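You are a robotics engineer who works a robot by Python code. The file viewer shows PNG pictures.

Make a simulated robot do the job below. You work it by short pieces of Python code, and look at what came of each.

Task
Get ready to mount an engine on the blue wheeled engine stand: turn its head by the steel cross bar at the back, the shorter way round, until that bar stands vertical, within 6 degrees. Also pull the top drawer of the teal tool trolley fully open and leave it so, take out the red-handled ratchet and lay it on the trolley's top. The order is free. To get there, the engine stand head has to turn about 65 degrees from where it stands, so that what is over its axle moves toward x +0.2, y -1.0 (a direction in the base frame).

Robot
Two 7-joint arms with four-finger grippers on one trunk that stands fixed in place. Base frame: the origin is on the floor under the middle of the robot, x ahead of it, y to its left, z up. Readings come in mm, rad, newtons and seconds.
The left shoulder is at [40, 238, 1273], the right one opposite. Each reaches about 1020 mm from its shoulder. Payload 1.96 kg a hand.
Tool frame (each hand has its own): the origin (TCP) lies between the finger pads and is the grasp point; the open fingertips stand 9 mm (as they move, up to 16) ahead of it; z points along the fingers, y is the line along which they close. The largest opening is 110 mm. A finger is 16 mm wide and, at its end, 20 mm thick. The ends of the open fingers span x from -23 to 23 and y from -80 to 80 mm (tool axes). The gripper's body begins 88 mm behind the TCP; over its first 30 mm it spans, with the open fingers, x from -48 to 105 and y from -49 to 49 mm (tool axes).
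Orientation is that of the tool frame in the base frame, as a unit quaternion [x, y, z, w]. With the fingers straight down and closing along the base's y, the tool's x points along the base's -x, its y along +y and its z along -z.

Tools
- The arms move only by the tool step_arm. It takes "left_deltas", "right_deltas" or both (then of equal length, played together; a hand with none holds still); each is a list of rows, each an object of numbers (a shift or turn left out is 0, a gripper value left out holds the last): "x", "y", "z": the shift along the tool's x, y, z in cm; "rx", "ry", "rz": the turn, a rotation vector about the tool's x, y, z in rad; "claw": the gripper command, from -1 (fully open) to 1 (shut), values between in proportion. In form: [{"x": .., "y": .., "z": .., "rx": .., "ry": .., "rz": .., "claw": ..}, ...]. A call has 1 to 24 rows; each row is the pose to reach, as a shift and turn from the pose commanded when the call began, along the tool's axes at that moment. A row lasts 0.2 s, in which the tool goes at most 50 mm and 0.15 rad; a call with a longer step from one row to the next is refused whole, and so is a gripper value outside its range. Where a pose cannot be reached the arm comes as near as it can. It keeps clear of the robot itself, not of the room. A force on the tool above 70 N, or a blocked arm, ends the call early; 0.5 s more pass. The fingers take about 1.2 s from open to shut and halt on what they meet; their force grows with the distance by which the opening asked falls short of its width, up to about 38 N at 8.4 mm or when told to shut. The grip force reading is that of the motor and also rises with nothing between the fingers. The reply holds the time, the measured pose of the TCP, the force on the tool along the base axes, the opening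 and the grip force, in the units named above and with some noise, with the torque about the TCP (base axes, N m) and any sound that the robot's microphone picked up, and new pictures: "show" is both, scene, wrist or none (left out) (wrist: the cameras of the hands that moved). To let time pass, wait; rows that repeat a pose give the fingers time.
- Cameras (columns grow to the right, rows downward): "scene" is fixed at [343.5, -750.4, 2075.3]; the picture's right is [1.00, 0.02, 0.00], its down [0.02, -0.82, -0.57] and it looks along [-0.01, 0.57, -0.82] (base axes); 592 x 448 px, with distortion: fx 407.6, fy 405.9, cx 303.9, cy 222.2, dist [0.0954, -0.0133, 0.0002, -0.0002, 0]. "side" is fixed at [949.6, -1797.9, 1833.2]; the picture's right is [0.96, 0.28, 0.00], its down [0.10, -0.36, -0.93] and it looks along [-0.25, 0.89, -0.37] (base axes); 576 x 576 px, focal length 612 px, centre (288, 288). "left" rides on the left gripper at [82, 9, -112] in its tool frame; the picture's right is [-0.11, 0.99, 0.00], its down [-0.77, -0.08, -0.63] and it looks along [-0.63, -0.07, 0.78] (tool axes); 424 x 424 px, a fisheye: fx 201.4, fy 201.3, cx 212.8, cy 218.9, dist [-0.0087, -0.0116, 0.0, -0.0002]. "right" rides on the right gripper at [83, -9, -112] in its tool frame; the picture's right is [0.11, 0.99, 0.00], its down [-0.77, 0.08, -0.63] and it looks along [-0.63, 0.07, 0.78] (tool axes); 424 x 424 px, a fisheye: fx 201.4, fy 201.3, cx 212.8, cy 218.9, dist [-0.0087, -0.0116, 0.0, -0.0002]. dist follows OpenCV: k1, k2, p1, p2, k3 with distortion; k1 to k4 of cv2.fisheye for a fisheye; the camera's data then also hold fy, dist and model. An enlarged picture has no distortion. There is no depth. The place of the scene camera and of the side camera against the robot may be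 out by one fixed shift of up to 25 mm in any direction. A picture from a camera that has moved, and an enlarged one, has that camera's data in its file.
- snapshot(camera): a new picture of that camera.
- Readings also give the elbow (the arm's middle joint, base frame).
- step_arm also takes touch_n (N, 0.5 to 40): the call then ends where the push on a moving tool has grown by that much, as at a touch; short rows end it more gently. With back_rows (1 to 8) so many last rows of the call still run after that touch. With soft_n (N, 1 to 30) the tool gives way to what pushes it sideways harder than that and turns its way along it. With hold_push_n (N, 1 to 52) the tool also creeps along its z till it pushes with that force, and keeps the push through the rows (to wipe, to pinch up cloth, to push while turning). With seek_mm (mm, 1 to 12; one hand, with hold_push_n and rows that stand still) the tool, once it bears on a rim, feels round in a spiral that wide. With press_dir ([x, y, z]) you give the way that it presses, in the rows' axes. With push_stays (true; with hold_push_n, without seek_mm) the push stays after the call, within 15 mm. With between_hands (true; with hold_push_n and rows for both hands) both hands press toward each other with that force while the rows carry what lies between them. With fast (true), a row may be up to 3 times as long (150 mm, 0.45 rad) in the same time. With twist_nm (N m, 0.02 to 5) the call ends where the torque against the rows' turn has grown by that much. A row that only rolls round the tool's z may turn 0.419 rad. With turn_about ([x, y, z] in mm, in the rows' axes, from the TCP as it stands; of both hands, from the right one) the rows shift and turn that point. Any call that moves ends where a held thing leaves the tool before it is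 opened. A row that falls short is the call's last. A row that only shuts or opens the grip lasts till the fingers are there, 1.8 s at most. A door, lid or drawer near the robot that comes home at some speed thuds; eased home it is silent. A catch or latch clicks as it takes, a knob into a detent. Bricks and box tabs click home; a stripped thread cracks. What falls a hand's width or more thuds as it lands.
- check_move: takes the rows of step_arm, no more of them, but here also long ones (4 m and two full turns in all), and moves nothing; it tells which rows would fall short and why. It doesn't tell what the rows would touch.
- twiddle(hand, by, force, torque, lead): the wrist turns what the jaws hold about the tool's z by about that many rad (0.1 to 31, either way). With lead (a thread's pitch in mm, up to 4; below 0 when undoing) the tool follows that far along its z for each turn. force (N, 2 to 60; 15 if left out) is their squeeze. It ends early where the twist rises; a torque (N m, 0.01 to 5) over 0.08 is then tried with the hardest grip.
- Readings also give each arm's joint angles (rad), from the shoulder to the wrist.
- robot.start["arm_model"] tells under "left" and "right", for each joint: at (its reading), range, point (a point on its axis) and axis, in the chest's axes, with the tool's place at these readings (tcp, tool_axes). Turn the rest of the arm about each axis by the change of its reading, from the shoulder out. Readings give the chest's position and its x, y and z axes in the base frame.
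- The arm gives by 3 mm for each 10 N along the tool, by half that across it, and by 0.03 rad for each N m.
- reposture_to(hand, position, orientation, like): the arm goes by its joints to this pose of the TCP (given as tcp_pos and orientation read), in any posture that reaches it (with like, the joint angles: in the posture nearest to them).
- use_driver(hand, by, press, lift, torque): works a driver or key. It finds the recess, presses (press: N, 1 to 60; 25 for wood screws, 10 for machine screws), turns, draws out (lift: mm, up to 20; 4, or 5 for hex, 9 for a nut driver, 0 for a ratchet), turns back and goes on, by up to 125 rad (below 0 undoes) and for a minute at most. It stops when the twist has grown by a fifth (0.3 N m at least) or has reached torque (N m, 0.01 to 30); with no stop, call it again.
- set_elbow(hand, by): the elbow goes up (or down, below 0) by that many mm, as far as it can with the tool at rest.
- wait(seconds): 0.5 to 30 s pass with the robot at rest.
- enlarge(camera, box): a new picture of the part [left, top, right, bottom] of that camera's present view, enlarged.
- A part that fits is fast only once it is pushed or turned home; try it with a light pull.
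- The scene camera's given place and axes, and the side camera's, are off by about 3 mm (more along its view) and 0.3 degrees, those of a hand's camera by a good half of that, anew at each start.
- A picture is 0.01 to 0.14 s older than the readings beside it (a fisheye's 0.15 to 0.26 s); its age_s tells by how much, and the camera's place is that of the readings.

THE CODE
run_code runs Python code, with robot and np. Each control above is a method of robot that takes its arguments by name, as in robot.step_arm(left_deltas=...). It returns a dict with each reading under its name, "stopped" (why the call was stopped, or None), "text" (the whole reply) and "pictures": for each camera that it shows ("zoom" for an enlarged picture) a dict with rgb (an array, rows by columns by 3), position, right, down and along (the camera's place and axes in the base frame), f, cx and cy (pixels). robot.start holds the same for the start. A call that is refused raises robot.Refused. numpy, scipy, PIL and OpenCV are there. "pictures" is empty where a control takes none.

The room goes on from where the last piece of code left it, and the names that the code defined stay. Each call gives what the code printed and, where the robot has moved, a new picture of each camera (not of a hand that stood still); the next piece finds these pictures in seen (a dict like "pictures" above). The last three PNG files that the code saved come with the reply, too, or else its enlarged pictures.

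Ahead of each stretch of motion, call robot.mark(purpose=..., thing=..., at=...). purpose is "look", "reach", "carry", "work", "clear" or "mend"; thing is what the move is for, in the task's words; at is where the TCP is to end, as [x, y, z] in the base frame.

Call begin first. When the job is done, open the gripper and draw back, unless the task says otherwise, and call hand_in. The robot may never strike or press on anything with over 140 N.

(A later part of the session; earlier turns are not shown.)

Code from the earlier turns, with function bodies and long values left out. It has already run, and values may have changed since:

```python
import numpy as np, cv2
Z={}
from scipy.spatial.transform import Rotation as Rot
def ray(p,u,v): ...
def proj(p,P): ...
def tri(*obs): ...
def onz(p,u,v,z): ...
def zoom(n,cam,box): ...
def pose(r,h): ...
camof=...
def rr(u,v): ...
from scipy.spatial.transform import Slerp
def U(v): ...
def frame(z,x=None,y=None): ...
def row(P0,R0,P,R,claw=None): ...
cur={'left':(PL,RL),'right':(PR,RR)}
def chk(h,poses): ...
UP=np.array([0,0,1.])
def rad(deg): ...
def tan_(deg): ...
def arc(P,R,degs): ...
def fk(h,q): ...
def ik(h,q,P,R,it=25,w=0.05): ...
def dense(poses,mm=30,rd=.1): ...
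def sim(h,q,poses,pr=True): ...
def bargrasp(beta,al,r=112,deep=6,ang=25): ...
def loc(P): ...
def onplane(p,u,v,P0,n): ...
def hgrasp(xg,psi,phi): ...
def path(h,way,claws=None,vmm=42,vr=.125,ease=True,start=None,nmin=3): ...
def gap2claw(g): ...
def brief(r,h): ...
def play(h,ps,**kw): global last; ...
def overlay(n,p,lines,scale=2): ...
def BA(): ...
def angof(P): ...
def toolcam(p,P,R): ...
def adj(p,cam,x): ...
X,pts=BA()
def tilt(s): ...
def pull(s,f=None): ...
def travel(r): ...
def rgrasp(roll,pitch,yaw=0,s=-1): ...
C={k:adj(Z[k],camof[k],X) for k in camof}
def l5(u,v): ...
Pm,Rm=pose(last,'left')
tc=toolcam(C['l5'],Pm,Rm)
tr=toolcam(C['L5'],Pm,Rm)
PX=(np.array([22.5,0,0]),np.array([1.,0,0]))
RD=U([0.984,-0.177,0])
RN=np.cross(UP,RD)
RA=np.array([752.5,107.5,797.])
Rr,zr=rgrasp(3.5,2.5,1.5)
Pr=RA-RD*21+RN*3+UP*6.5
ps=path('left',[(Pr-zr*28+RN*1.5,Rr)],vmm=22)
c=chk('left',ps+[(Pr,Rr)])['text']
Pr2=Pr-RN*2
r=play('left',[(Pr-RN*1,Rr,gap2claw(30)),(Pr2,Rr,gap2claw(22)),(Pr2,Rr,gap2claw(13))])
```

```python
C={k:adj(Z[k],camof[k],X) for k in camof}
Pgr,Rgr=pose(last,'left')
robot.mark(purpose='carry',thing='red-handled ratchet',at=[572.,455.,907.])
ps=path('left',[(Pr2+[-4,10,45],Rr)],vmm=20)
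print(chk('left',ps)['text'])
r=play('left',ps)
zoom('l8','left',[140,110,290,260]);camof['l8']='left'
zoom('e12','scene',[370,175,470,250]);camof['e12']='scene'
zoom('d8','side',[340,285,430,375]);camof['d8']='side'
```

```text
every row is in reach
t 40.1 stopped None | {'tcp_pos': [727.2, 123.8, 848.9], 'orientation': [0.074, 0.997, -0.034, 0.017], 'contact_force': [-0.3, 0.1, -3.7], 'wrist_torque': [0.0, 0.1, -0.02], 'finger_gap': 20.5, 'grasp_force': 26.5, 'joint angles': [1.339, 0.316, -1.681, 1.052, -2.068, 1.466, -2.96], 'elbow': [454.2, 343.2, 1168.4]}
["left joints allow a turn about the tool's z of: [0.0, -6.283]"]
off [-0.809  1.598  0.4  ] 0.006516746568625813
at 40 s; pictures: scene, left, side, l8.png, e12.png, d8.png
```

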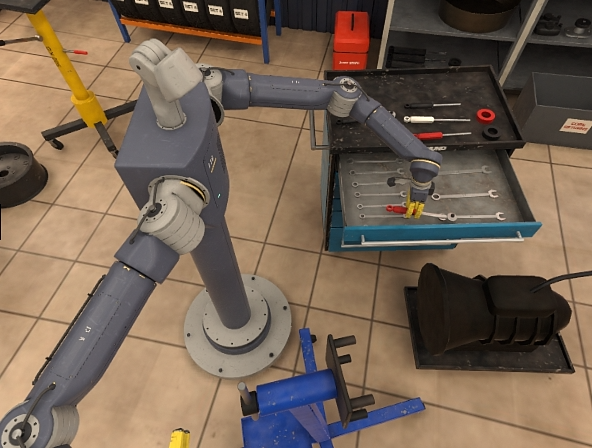

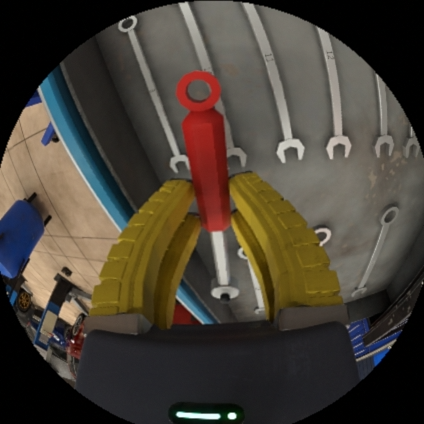

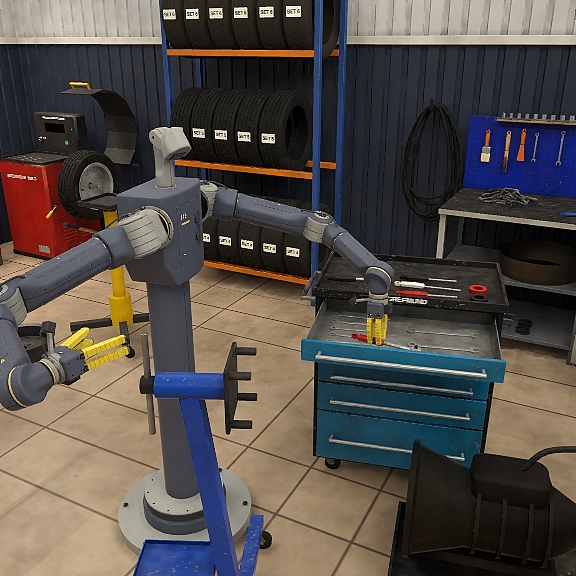

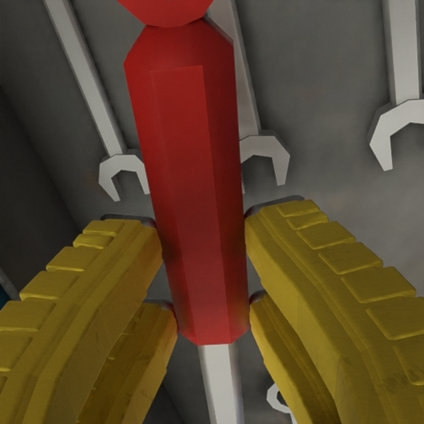

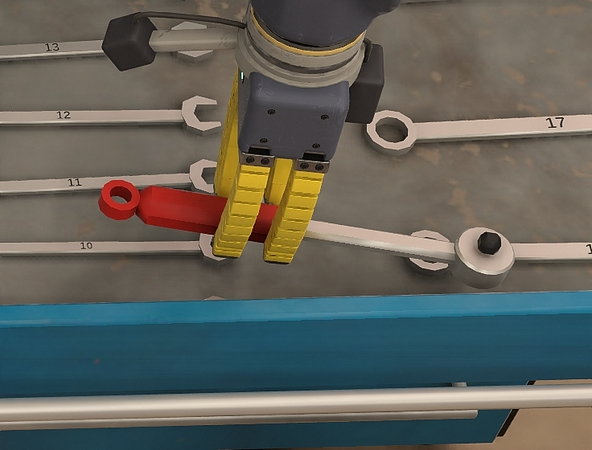

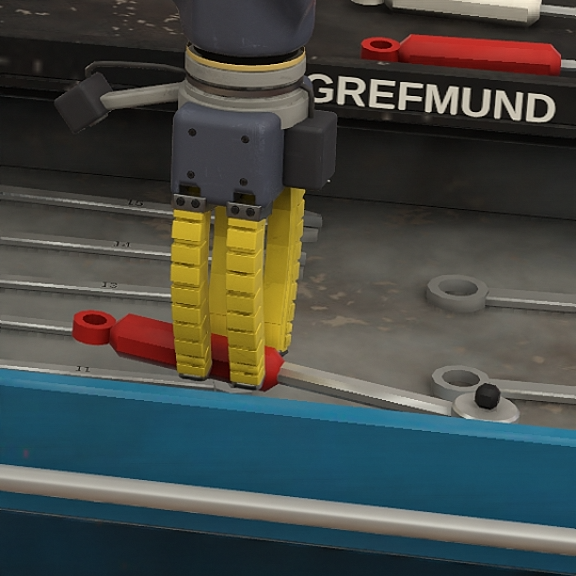

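```python
C={k:adj(Z[k],camof[k],X) for k in camof}
Pm,Rm=pose(last,'left')
ring=tri((C['e12'],118,194),(C['d8'],93,320));head=tri((C['e12'],489,238),(C['d8'],487,391));print(ring,head)
ZT=885
print('front lip inner',onz(C['e3'],130,100,913),onz(C['e3'],580,95,913),'left lip inner',onz(C['e3'],125,90,ZT),onz(C['e3'],120,5,ZT))
print('black ratchet',[onz(C['e'],*uv,897) for uv in[(73,175),(140,169),(211,159)]],'red sd ring',pts['redend'])
Rp=Rot.from_rotvec(UP*np.radians(14))*Rr;Pp=np.array([568,455,904.])
rt=[Rm.inv().apply(p[0]-Pm) for p in(ring,head)]
print('placed',[Pp+Rp.apply(v) for v in rt])
P0,R0=cur['left'];sl=Slerp([0,1],Rot.concatenate([R0,Rp]))
ps=path('left',[(np.array([700,185,930.]),sl(.2)),(np.array([622,335,978.]),sl(.7)),(np.array([574,442,968.]),sl(.98)),(Pp+UP*24,Rp)],vmm=32)
print(len(ps),chk('left',ps+[(Pp-UP*8,Rp),(Pp+UP*120,Rp)])['text'])
for p in ps:print(p[0])
overlay('plan',C['e'],[Pp+Rp.apply(v) for v in rt]+[Pp+Rp.apply([x,y,12]) for x in(-23,23) for y in(-42,42)],2)
```

```text
(array([644.4  , 135.122, 844.698]), [0.0, 0.0]) (array([862.343, 102.619, 847.459]), [0.4, 0.4])
front lip inner [445.901 378.223 913.   ] [715.95  385.379 913.   ] left lip inner [445.484 414.739 885.   ] [444.348 489.592 885.   ]
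black ratchet [array([470.35 , 527.405, 897.   ]), array([573.738, 541.93 , 897.   ]), array([685.152, 565.743, 897.   ])] red sd ring [762.764 446.003 900.169]
placed [array([484.92 , 446.146, 899.412]), array([704.282, 466.867, 903.179])]
16 every row is in reach
[725.701 127.903 859.28 ]
[720.525 140.111 880.258]
[712.78  157.475 904.751]
[703.118 178.36  925.458]
[691.206 202.897 940.186]
[678.008 228.165 952.422]
[664.14  253.981 962.599]
[649.952 280.387 970.581]
[635.755 307.432 975.967]
[621.943 335.118 978.   ]
[608.885 363.258 977.453]
[596.253 391.556 975.919]
[583.828 419.836 973.018]
[572.201 445.923 963.668]
[568.912 453.068 940.224]
[568. 455. 928.]
at 40 s; pictures: scene, side, plan.png
```

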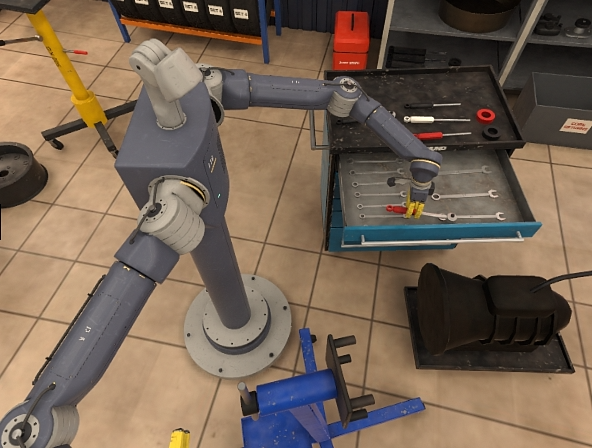

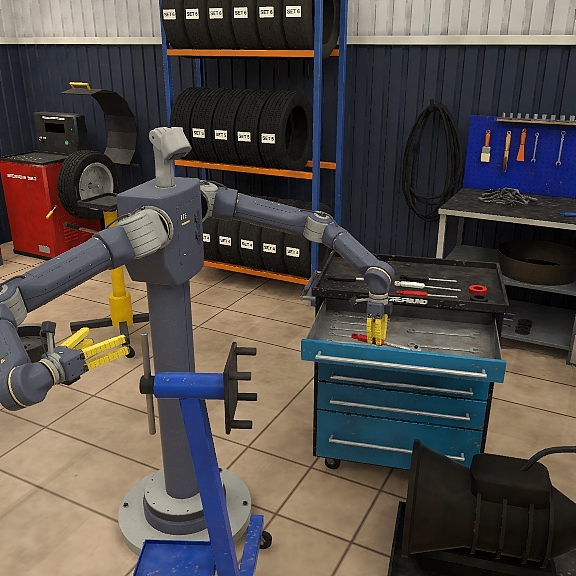

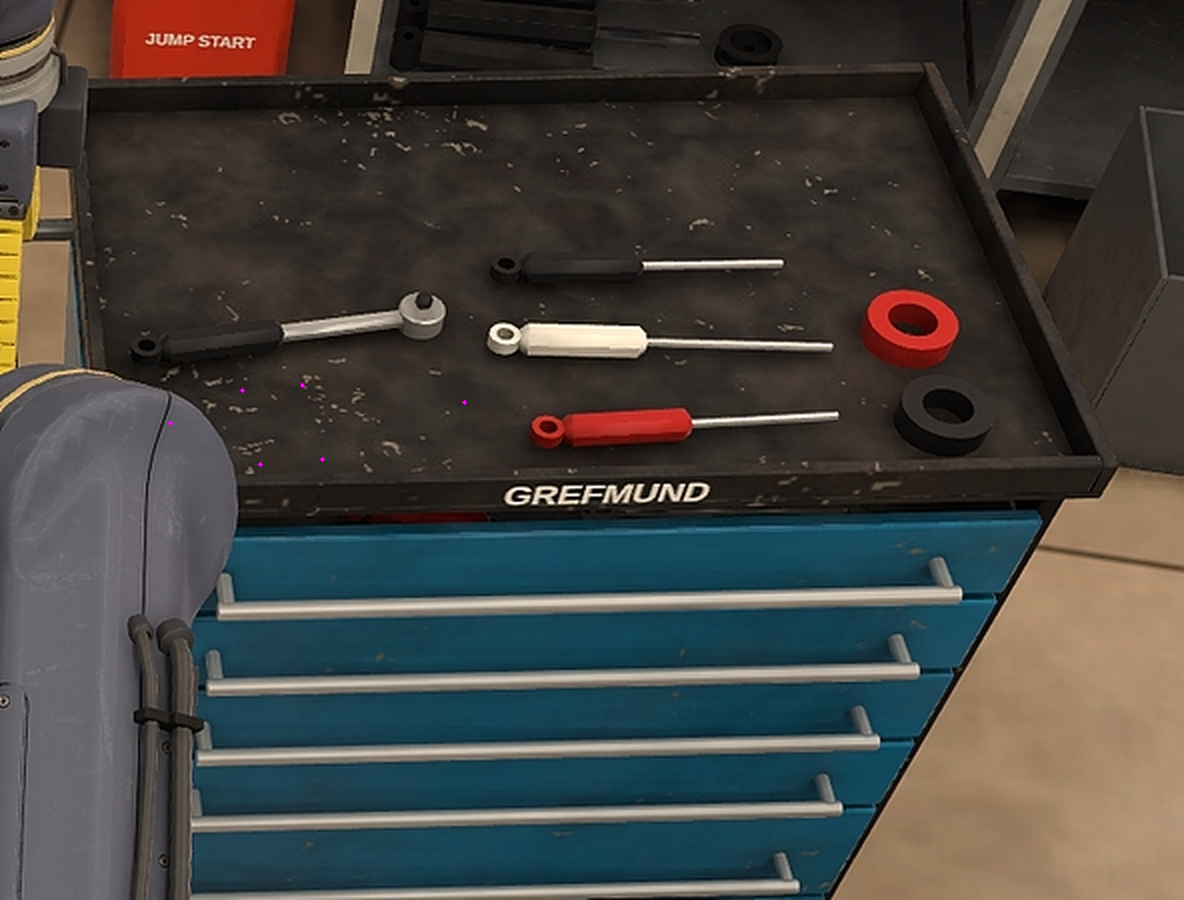

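```python
Rp=Rot.from_rotvec(UP*np.radians(14))*Rot.from_rotvec(-RN*np.radians(1.2))*Rr;Pp=np.array([570,454,904.])
sl=Slerp([0,1],Rot.concatenate([R0,Rp]))
ps=path('left',[(np.array([700,185,930.]),sl(.2)),(np.array([622,335,978.]),sl(.7)),(np.array([576,440,966.]),sl(.98)),(Pp+UP*22,Rp)],vmm=32)
assert 'short' not in chk('left',ps+[(Pp-UP*8,Rp)])['text']
robot.mark(purpose='carry',thing='red-handled ratchet',at=[float(v) for v in Pp])
r=play('left',ps)
if not r['stopped'] and r['left_finger_gap']>18 and r['left_contact_force'][2]<-1.5:
    r=play('left',path('left',[(Pp-UP*7,Rp)],vmm=2.5,ease=False),touch_n=3.5)
zoom('l9','left',[120,60,320,320]);camof['l9']='left'
zoom('d9','side',[310,235,410,335]);camof['d9']='side'
zoom('e13','scene',[320,85,430,170]);camof['e13']='scene'
```

```text
t 43.9 stopped None | {'tcp_pos': [569.7, 455.7, 926.2], 'orientation': [-0.046, 0.998, -0.03, 0.032], 'contact_force': [-0.4, -0.1, -4.2], 'wrist_torque': [0.0, 0.11, -0.01], 'finger_gap': 20.9, 'grasp_force': 26.0, 'joint angles': [1.429, 1.124, -1.696, 1.689, -2.079, 1.473, -2.897], 'elbow': [257.9, 622.2, 1237.3]}
["left joints allow a turn about the tool's z of: [0.175, -6.283]"]
off [-0.3  1.7  0.2] 0.0037086627136042162
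t 46.3 stopped stopped in row 10 (left hand): the force on the tool changed by as much as was asked; the commanded pose now lies on the row's line, as far along as the tool got | {'tcp_pos': [567.6, 455.1, 908.3], 'orientation': [-0.045, 0.998, -0.029, 0.034], 'contact_force': [0.5, -0.3, -2.1], 'wrist_torque': [0.01, 0.05, -0.01], 'finger_gap': 20.9, 'grasp_force': 26.6, 'joint angles': [1.4, 1.117, -1.696, 1.681, -2.082, 1.44, -2.882], 'elbow': [260.0, 623.3, 1232.3]}
["left joints allow a turn about the tool's z of: [0.175, -6.283]", "stopped in row 10 (left hand): the force on the tool changed by as much as was asked; the commanded pose now lies on the row's line, as far along as the tool got"]
at 46 s; pictures: scene, left, side, l9.png, d9.png, e13.png
```

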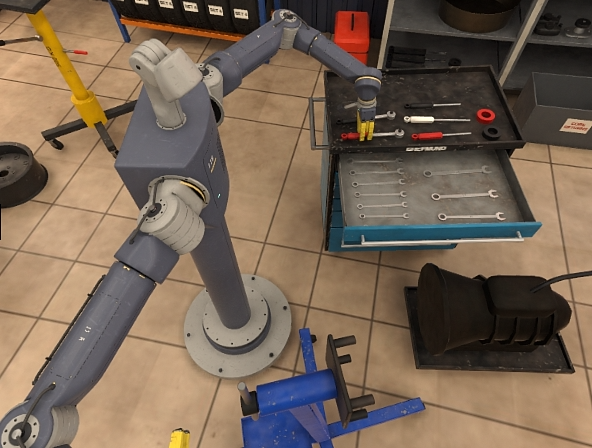

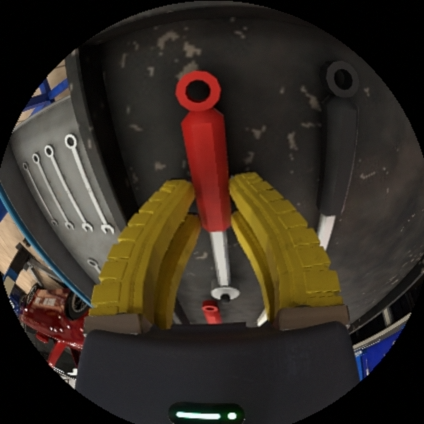

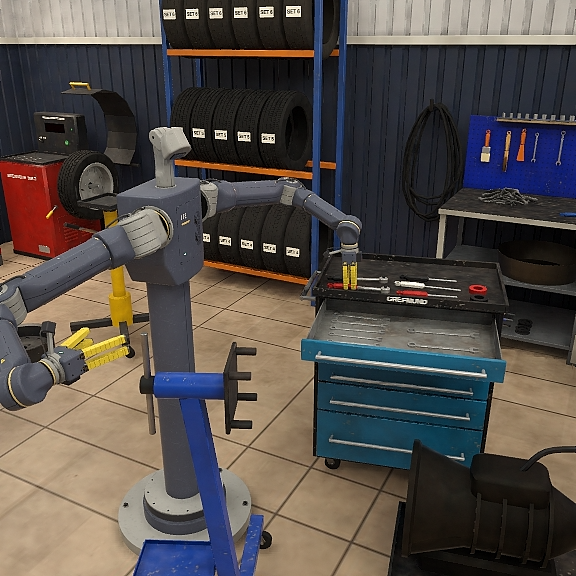

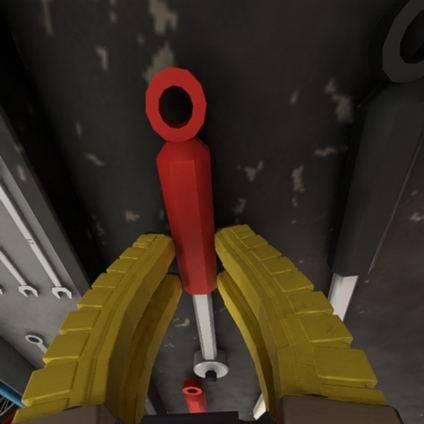

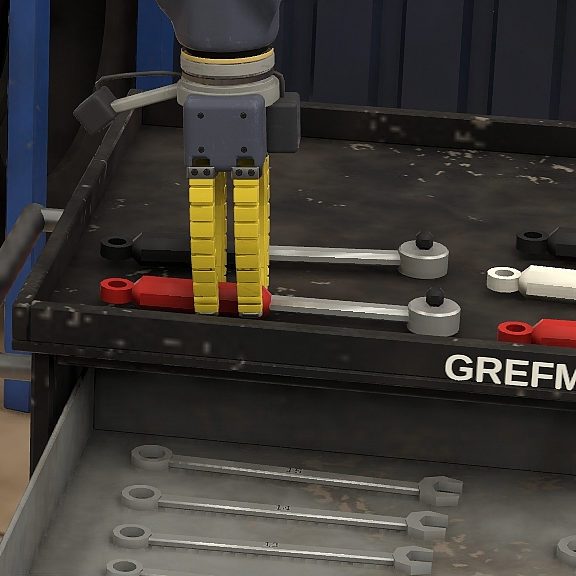

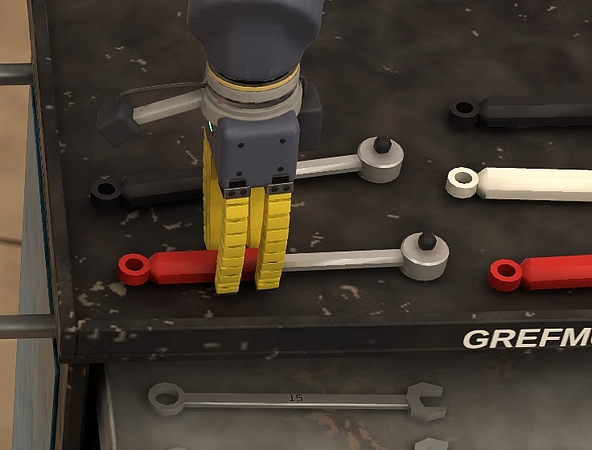

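```python
C={k:adj(Z[k],camof[k],X) for k in camof}
for n,a,b in[('red ring',(116,284),(133,264)),('blk ring',(117,242),(104,188)),('red drive',(435,291),(427,239)),('blk drive',(425,236),(383,143))]: print(n,tri((C['d9'],*a),(C['e13'],*b)))
```

```text
red ring (array([487.399, 444.622, 903.274]), [0.0, 0.0])
blk ring (array([469.287, 529.481, 901.314]), [0.5, 0.5])
red drive (array([706.321, 462.655, 914.079]), [0.7, 0.7])
blk drive (array([685.162, 569.317, 913.208]), [0.7, 0.7])
at 46 s; pictures: none, as the robot has not moved
```

```python
P0,R0=cur['left'];Pend=P0+np.array([-45,-35,175.])
ps=[(P0,R0,gap2claw(42))]+path('left',[(P0+[-2,2,55],R0),(Pend,R0)],claws=[gap2claw(42),gap2claw(42),-1],vmm=35)
assert 'short' not in chk('left',ps)['text']
robot.mark(purpose='clear',thing='red-handled ratchet',at=[float(v) for v in Pend])
r=play('left',ps)
zoom('e14','scene',[315,100,555,282]);camof['e14']='scene'
zoom('d10','side',[290,235,520,465]);camof['d10']='side'
zoom('a4','side',[105,310,275,480]);camof['a4']='side'
def shift(a,b,box):
    l,t,r_,b_=box;g=lambda n:cv2.cvtColor(Z[n]['rgb'][t:b_,l:r_],cv2.COLOR_RGB2GRAY).astype(np.float32)
    return cv2.phaseCorrelate(g(a),g(b))
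print('drawer vs at stop (px, 1.5mm/px)',shift('e6','e14',(380,160,540,360)),'stand',shift('a3','a4',(400,100,528,420)))
```

```text
t 49.0 stopped None | {'tcp_pos': [524.0, 419.9, 1084.2], 'orientation': [-0.047, 0.998, -0.031, 0.034], 'contact_force': [0.0, 0.8, 0.2], 'wrist_torque': [-0.04, 0.03, -0.01], 'finger_gap': 110.2, 'grasp_force': 0.1, 'joint angles': [1.709, 1.197, -1.642, 1.93, -2.084, 1.833, -2.892], 'elbow': [230.9, 639.4, 1295.9]}
["left joints allow a turn about the tool's z of: [0.175, -6.283]"]
off [ 1.4 -0.2  0.9] 0.005648180545598194
drawer vs at stop (px, 1.5mm/px) ((-0.12750735468273433, -0.7684626058153867), 0.942788442581892) stand ((0.007752450367661368, 0.01855285531345885), 0.9947461660020054)
at 49 s; pictures: scene, left, side, e14.png, d10.png, a4.png
```

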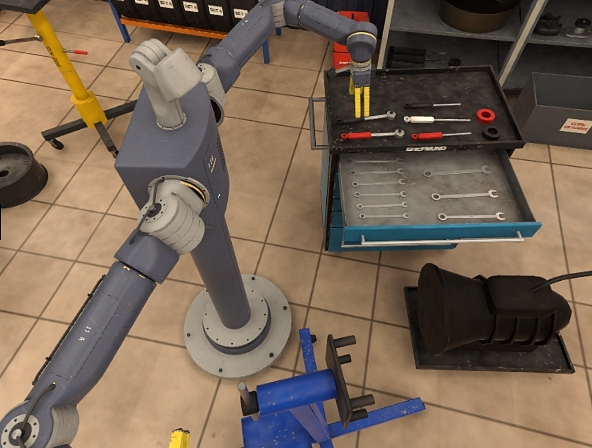

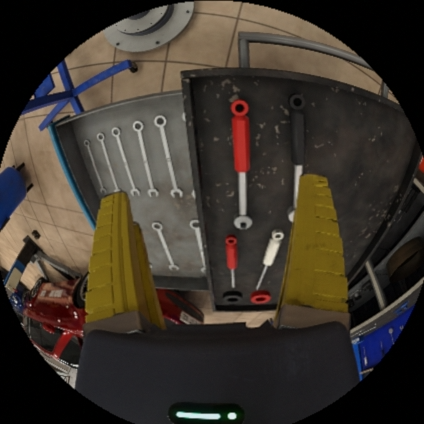

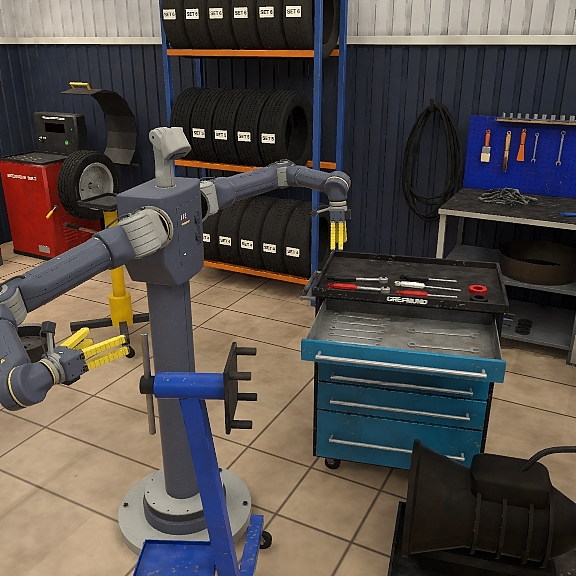

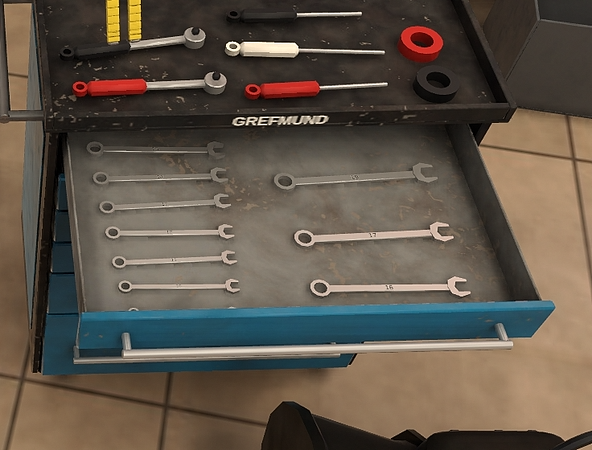

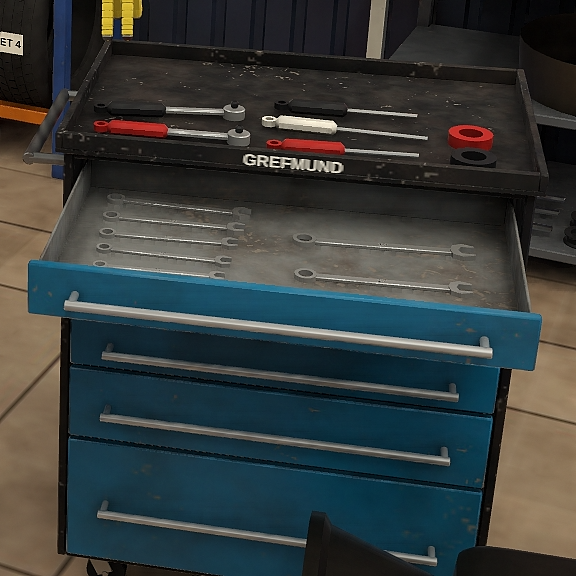

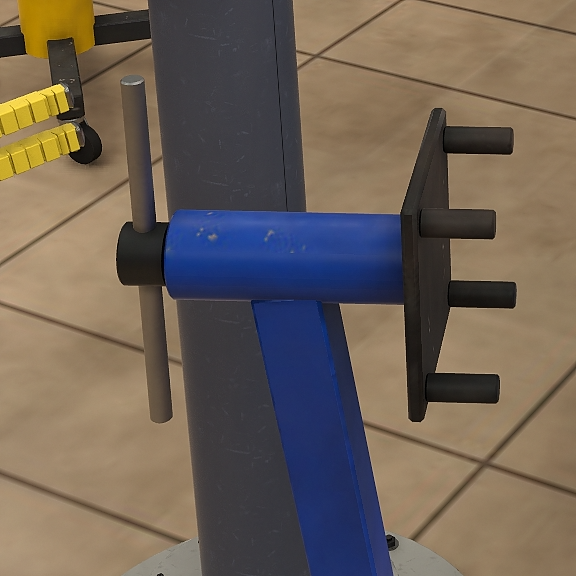

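Request:
hand_in()

```text
Handed in.
```

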